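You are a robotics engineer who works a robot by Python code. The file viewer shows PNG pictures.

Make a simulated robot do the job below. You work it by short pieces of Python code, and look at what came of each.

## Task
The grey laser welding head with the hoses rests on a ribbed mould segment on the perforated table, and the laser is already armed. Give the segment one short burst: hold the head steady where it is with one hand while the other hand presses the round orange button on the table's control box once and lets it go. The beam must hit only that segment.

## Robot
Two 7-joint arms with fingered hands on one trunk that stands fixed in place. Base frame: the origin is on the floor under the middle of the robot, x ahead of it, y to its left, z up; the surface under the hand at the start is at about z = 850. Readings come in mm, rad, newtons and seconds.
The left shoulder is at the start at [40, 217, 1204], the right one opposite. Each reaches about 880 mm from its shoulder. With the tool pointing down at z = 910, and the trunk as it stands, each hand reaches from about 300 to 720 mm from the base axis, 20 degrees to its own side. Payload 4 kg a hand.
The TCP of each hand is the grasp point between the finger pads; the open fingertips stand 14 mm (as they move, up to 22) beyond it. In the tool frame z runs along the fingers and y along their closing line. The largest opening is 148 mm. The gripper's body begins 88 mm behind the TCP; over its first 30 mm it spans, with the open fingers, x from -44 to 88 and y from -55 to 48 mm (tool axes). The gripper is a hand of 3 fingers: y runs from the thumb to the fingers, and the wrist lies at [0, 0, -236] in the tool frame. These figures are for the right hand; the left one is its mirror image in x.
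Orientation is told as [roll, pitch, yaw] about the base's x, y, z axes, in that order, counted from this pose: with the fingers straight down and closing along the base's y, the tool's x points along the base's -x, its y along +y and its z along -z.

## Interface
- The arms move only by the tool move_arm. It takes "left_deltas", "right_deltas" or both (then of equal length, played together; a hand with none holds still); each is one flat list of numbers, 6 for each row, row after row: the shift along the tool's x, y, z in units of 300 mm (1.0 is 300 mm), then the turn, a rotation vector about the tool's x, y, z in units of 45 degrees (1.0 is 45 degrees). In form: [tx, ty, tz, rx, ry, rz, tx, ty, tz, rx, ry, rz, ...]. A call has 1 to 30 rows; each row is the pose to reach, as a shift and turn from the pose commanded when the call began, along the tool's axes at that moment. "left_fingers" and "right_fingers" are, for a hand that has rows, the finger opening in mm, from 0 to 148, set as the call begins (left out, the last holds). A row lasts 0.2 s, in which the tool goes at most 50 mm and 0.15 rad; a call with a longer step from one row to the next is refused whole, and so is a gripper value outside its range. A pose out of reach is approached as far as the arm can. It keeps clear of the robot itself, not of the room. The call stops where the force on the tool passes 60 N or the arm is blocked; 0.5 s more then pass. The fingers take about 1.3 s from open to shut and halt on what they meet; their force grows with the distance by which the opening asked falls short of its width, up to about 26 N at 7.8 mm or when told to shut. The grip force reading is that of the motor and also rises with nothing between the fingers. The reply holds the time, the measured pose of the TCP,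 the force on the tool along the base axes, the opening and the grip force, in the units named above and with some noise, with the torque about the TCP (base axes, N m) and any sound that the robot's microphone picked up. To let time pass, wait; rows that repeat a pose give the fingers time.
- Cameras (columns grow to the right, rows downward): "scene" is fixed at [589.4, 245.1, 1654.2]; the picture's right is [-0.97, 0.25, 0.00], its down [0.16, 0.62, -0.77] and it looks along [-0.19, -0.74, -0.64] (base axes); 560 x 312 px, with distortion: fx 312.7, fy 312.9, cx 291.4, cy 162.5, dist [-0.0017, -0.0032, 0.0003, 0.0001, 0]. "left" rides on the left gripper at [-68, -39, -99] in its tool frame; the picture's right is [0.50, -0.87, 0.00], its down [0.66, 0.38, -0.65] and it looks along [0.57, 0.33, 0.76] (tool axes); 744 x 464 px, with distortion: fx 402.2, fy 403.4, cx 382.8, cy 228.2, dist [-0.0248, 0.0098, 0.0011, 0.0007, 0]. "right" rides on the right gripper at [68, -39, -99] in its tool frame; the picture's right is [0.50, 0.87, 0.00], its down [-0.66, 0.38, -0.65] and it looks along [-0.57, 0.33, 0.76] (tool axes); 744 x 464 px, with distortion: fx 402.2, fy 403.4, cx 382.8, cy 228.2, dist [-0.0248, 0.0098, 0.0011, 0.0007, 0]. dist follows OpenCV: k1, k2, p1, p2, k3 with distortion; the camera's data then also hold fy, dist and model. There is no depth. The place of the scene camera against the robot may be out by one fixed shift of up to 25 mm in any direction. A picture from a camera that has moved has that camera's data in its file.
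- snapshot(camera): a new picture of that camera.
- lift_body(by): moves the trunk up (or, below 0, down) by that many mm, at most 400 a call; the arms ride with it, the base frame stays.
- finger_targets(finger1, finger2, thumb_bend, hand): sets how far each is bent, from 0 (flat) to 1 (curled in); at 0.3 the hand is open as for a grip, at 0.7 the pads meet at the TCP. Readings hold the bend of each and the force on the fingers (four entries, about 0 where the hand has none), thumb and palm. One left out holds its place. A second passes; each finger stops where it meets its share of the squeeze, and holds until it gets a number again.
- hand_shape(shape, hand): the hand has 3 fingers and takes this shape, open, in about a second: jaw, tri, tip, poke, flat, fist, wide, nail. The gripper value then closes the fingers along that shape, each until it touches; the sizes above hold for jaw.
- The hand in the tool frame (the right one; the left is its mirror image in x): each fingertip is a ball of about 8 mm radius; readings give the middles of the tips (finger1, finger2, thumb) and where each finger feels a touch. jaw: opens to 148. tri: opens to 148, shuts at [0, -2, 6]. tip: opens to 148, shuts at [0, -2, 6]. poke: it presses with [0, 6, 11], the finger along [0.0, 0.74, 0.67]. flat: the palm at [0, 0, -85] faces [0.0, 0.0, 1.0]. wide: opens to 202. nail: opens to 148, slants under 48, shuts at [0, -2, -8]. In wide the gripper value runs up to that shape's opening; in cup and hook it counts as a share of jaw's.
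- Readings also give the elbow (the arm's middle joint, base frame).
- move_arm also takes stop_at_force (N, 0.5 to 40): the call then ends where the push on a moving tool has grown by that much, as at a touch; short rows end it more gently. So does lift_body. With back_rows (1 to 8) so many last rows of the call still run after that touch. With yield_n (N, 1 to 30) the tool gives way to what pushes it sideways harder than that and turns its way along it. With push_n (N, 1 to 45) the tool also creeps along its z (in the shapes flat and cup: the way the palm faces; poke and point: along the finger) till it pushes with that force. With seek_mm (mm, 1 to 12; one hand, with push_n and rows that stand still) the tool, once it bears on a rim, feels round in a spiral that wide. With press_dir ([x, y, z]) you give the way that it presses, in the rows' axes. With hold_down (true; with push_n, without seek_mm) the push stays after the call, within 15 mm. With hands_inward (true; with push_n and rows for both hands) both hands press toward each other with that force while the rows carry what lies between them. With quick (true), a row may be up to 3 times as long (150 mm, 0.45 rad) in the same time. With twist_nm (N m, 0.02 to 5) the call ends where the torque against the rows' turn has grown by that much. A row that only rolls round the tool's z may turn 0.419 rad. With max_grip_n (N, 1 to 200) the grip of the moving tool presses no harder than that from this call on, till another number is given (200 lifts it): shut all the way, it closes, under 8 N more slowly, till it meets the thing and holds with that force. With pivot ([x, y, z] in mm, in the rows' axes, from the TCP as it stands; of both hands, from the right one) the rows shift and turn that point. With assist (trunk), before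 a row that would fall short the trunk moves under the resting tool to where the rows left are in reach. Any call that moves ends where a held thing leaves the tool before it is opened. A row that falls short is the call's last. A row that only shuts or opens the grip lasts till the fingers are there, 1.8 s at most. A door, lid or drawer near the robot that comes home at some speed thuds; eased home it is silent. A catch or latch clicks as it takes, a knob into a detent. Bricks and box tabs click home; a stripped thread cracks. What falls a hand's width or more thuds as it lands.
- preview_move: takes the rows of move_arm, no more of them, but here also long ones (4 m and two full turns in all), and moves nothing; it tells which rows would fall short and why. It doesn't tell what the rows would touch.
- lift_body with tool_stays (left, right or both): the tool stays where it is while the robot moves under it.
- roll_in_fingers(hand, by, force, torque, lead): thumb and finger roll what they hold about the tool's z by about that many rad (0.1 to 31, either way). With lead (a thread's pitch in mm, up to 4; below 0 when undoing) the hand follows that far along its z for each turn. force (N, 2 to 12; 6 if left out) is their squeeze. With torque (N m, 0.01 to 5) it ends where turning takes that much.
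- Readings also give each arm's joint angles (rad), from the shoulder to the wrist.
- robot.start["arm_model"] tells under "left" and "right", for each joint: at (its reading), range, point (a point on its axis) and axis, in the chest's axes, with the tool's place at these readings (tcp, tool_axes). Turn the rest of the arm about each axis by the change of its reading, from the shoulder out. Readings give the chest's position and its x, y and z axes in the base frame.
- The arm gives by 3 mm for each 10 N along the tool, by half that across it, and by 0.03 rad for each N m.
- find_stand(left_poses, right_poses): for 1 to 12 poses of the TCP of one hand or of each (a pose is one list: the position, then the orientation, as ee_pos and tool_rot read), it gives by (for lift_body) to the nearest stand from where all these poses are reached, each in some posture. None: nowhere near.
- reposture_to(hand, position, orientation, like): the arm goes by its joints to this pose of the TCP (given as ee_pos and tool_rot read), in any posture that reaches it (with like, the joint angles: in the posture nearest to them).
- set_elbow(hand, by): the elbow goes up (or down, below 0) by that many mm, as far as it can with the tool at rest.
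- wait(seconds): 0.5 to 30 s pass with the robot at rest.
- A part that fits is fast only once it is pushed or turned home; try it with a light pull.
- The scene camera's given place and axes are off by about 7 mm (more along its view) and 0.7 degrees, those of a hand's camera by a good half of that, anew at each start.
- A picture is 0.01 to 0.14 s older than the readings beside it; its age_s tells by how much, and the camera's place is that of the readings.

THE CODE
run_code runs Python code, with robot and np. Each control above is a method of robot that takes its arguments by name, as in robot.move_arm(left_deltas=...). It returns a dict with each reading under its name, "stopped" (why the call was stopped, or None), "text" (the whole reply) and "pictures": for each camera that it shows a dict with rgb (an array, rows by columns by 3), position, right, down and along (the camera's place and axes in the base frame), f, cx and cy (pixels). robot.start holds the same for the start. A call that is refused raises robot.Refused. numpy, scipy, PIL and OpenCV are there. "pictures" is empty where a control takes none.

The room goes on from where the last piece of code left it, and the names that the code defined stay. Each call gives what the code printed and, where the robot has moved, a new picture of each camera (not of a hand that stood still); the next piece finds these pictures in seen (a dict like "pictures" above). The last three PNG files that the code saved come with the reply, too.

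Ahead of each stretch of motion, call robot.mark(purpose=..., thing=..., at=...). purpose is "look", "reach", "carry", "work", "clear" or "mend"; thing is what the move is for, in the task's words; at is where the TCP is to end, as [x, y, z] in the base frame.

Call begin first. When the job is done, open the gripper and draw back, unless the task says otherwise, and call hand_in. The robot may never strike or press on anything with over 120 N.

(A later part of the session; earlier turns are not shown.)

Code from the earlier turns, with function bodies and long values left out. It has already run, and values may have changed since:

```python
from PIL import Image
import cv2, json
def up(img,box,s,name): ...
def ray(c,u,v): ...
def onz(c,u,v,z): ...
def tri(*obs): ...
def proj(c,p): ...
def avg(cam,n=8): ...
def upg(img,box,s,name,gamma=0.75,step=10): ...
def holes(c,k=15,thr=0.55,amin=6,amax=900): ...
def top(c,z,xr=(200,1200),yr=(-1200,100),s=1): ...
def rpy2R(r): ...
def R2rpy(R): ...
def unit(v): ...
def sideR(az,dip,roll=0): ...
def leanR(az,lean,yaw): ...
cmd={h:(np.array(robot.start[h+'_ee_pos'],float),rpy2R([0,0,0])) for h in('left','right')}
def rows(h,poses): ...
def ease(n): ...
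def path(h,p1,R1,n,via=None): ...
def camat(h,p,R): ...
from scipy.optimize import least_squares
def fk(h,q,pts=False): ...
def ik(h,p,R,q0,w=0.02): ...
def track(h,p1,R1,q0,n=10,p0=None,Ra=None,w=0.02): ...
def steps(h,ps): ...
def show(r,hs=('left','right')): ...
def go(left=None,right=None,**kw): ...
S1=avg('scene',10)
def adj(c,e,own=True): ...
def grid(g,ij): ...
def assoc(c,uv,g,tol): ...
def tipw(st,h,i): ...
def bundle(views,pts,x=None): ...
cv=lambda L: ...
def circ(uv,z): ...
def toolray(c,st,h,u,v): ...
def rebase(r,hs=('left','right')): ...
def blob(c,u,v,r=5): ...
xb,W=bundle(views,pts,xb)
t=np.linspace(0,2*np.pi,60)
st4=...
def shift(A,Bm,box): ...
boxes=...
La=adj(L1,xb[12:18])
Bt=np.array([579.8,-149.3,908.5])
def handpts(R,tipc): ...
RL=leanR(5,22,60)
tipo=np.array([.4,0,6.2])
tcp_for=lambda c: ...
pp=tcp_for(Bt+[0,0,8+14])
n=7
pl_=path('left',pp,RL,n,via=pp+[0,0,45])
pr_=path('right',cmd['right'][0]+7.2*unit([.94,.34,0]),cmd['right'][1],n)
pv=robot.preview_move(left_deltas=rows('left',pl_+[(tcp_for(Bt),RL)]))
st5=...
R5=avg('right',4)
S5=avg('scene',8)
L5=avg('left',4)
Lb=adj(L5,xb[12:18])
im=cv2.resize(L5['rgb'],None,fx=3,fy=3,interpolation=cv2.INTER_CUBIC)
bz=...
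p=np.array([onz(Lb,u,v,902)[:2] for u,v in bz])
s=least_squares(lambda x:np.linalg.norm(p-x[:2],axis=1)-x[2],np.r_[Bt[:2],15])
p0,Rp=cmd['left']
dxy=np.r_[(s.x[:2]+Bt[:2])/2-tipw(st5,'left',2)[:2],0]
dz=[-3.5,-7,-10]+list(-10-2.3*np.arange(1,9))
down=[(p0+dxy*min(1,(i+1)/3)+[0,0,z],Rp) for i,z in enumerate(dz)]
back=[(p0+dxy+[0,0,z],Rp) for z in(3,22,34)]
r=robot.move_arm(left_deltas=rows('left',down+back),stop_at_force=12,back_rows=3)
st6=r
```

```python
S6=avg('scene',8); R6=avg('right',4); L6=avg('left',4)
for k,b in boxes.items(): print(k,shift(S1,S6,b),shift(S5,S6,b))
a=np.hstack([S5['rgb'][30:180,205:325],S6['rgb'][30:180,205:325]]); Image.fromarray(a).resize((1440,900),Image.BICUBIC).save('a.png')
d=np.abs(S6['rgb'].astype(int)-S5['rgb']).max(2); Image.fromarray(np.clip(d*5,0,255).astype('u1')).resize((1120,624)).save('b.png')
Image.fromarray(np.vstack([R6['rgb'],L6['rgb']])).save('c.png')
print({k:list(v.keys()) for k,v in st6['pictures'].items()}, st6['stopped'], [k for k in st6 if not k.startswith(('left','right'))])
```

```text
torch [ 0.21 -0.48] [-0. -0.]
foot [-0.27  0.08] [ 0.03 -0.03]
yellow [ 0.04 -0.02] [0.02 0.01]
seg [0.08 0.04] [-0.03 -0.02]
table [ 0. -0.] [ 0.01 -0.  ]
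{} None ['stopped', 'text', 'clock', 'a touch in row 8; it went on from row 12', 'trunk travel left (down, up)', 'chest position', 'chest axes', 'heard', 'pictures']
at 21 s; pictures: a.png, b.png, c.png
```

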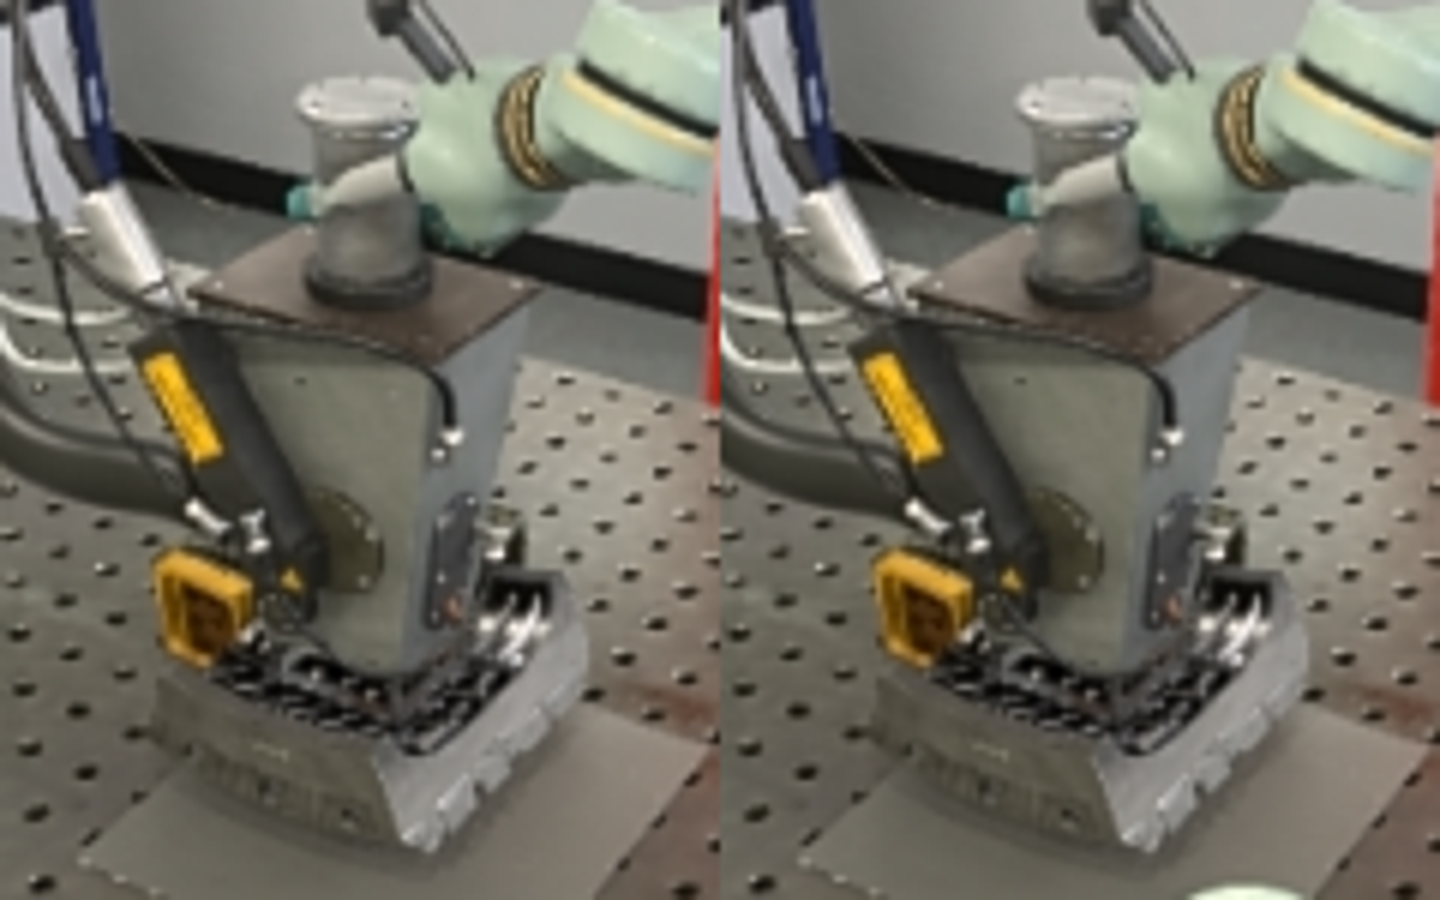

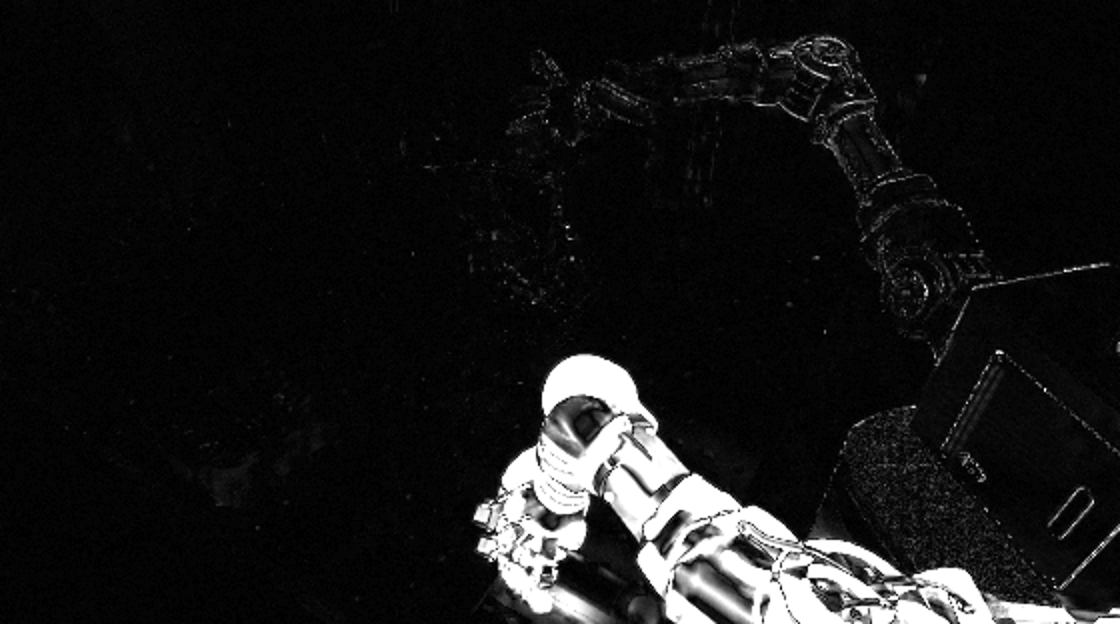

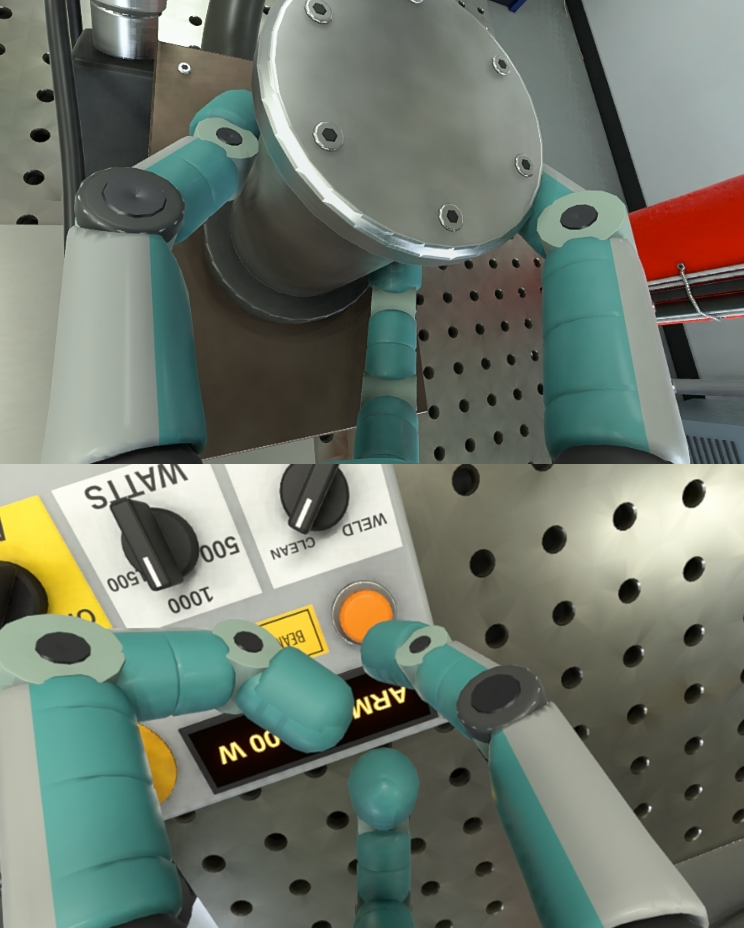

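```python
robot.mark(purpose='clear',thing='laser welding head',at=[345.,-625.,1335.])
r=robot.finger_targets(finger1=0.34,finger2=0.48,thumb_bend=0.3,hand='right'); show(r,['right']); print(r.get('heard'), r.get('right_touch')); st7=r
```

```text
stopped None clock 22.6 chest [3.7, -3.6, 1202.8]
  right ee_pos [413.0, -768.7, 1237.6]
  right tool_rot [-0.03, 1.113, 1.963]
  right ft_force [-1.4, -0.9, 0.8]
  right ft_torque [-0.02, 0.03, 0.02]
  right grip_width 124.3
  right gripper_force 0.7
  right bend [0.34, 0.48, 0.3]
  right finger forces [0.0, 1.0, 0.0, 0.0, 0.1, 0.0]
  right fingertips [[64.5, 38.2, 6.2], [-43.4, 24.9, 5.2], [-0.2, -86.3, 4.1]]
  right joint angles [0.195, 1.983, -0.211, 1.696, -2.674, 1.414, -0.522]
None [None, [-45.5, 21.2, 13.0], None]
at 23 s; pictures: scene, right
```

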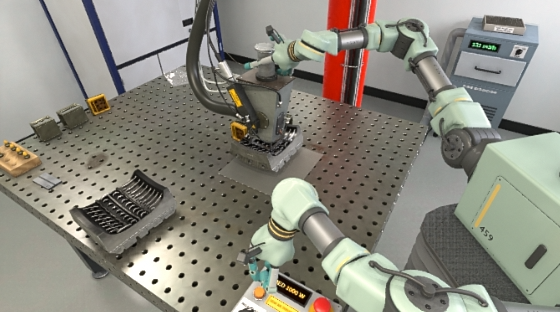

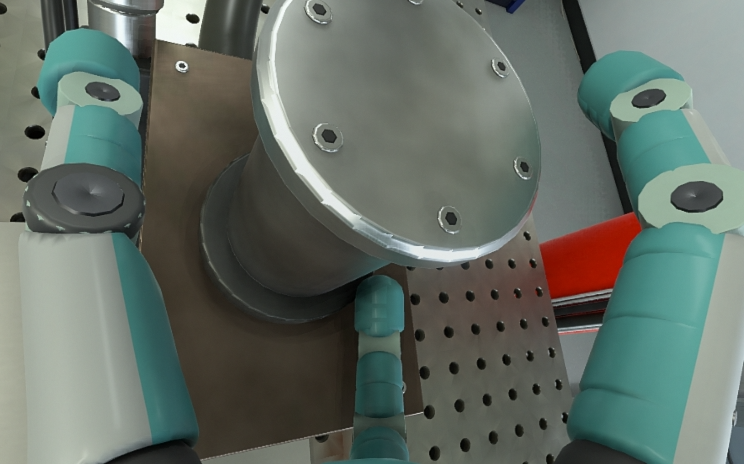

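```python
rebase(st7); p0,Rr=cmd['right']; pe=p0+Rr@np.array([20,12,-165.]); n=9
pr_=path('right',pe,Rr,n,via=p0+Rr@np.array([0,20,-55.]))
pl0,Rl=cmd['left']; ple=np.array([520,-100,1130.]); pl_=path('left',ple,Rl,n,via=pl0+[-10,8,90])
pv=robot.preview_move(right_deltas=rows('right',pr_),left_deltas=rows('left',pl_)); print(pv['text'],pe)
if 'every row' in pv['text']:
    robot.mark(purpose='clear',thing='laser welding head',at=[float(x) for x in pe])
    r=go(left=pl_,right=pr_,left_fingers=148); show(r); print(r.get('heard'),r['left_shape']); st8=r
```

```text
every row is in reach
left fingertips at the last pose, as now bent (base frame): [[508.0, -81.0, 1159.0], [493.0, -109.0, 1152.0], [523.0, -99.0, 1123.0]]
right fingertips at the last pose, as now bent (base frame): [[322.0, -694.0, 1383.0], [313.0, -641.0, 1282.0], [422.0, -618.0, 1326.0]] [ 344.3  -646.93 1328.27]
stopped None clock 26.2 chest [3.2, -3.6, 1203.9]
  left ee_pos [518.9, -98.9, 1130.9]
  left tool_rot [-0.321, -0.222, 1.078]
  left ft_force [-0.4, -0.2, 0.6]
  left ft_torque [-0.04, 0.03, -0.02]
  left grip_width 0.2
  left gripper_force 0.1
  left bend [0.78, 0.78, 0.91]
  left finger forces [0.0, 0.0, 0.0, 0.0, 0.0, 0.1]
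  left fingertips [[-16.3, 10.8, -32.2], [16.4, 10.2, -32.1], [0.4, 0.0, 6.2]]
  left joint angles [1.946, -0.044, -1.583, 1.459, -2.215, 1.939, 0.337]
  right ee_pos [344.1, -647.7, 1326.7]
  right tool_rot [-0.031, 1.112, 1.962]
  right ft_force [-0.3, -0.7, -0.5]
  right ft_torque [0.01, 0.0, 0.03]
  right grip_width 120.8
  right gripper_force 0.0
  right bend [0.34, 0.48, 0.32]
  right finger forces [0.0, 0.0, 0.0, 0.1, 0.0, 0.1]
  right fingertips [[64.7, 38.4, 5.9], [-41.3, 24.1, 5.3], [-0.4, -81.7, 5.9]]
  right joint angles [0.394, 2.285, -0.188, 2.054, -2.477, 1.653, -0.504]
None poke
at 26 s; pictures: scene, right, left
```

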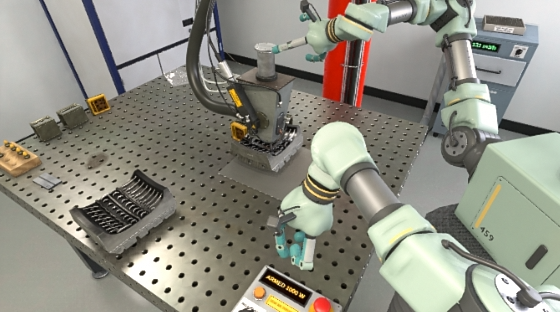

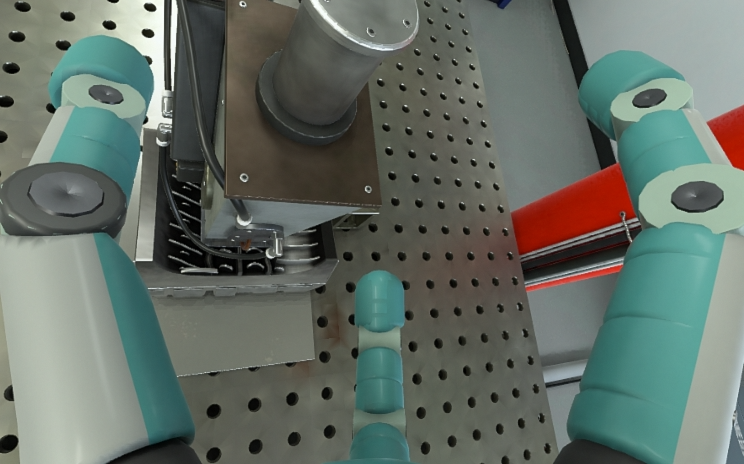

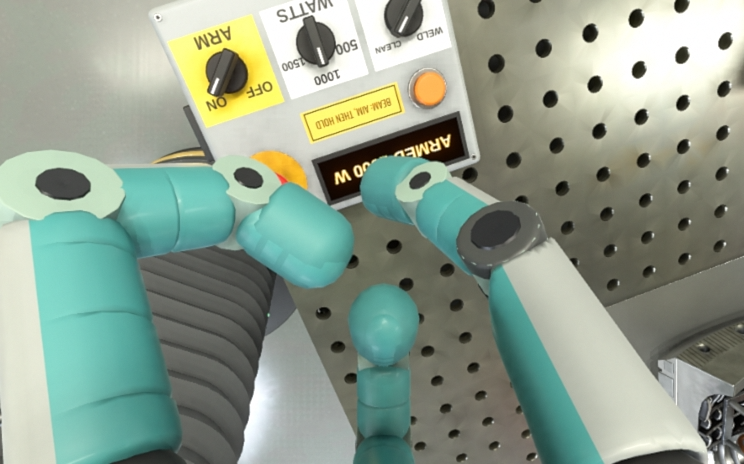

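```python
S8=avg('scene',8); R8=avg('right',4); Rd=adj(R8,xb[6:12])
for k,b in boxes.items(): print(k,shift(S1,S8,b))
print('plate screws now',onz(Rd,244,177.5,1182),onz(Rd,243,4.5,1182),'before',W['s1'],W['s2'])
a=np.hstack([S1['rgb'][30:180,205:325],S8['rgb'][30:180,205:325]]); Image.fromarray(a).resize((1440,900),Image.BICUBIC).save('a.png')
```

```text
torch [ 0.28 -0.43]
foot [-0.18  0.2 ]
yellow [ 0.02 -0.03]
seg [0.15 0.11]
table [-0. -0.]
plate screws now [ 411.4  -681.57 1182.  ] [ 513.01 -783.25 1182.  ] before [ 412.82 -680.54 1182.4 ] [ 514.43 -783.22 1182.  ]
at 26 s; pictures: a.png
```

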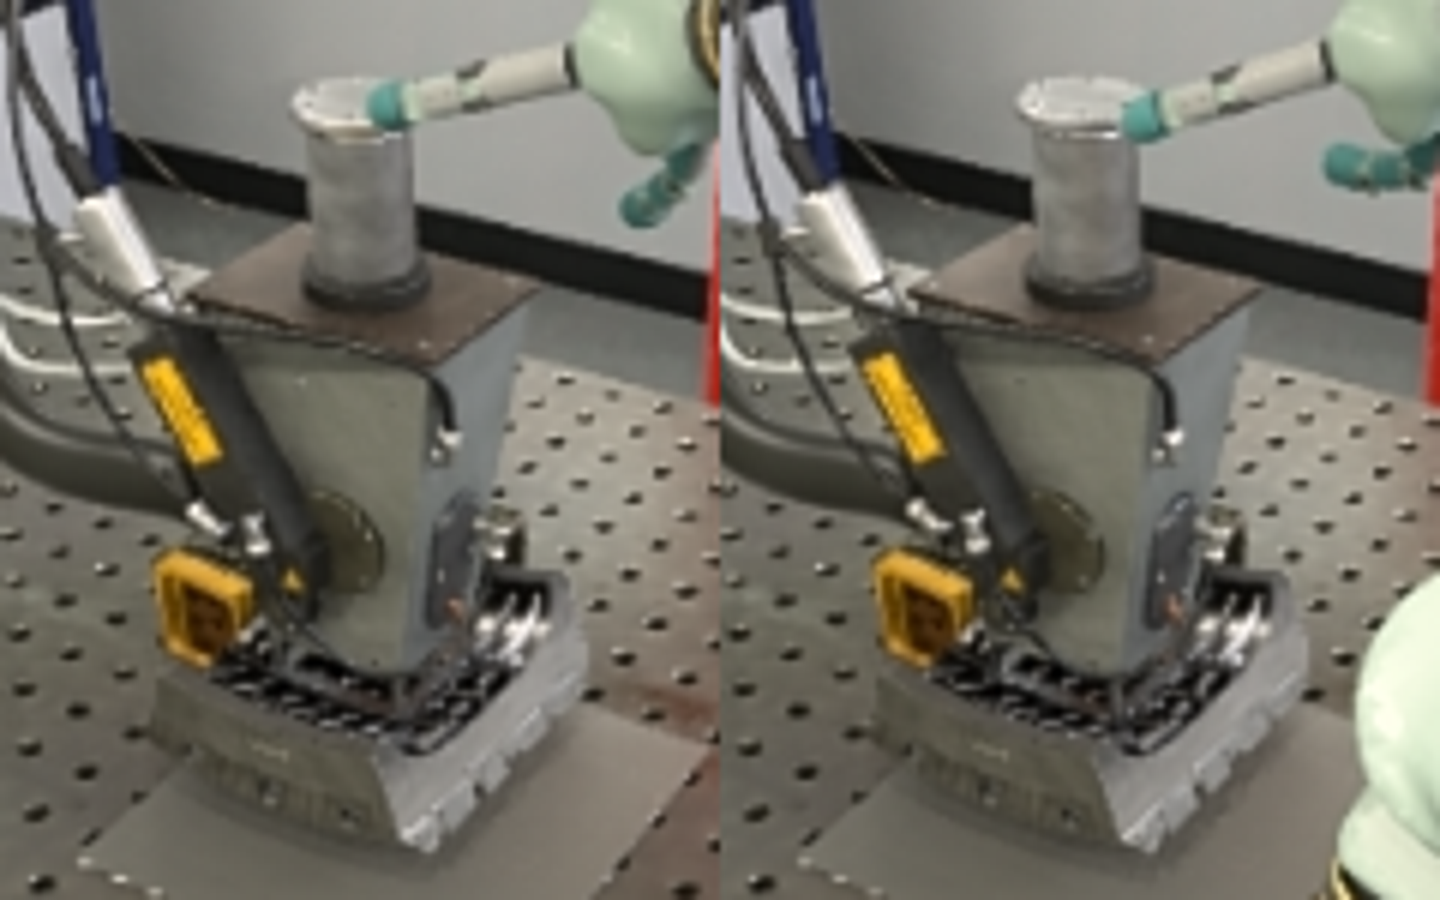

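Request:
hand_in()

```text
Handed in.
```

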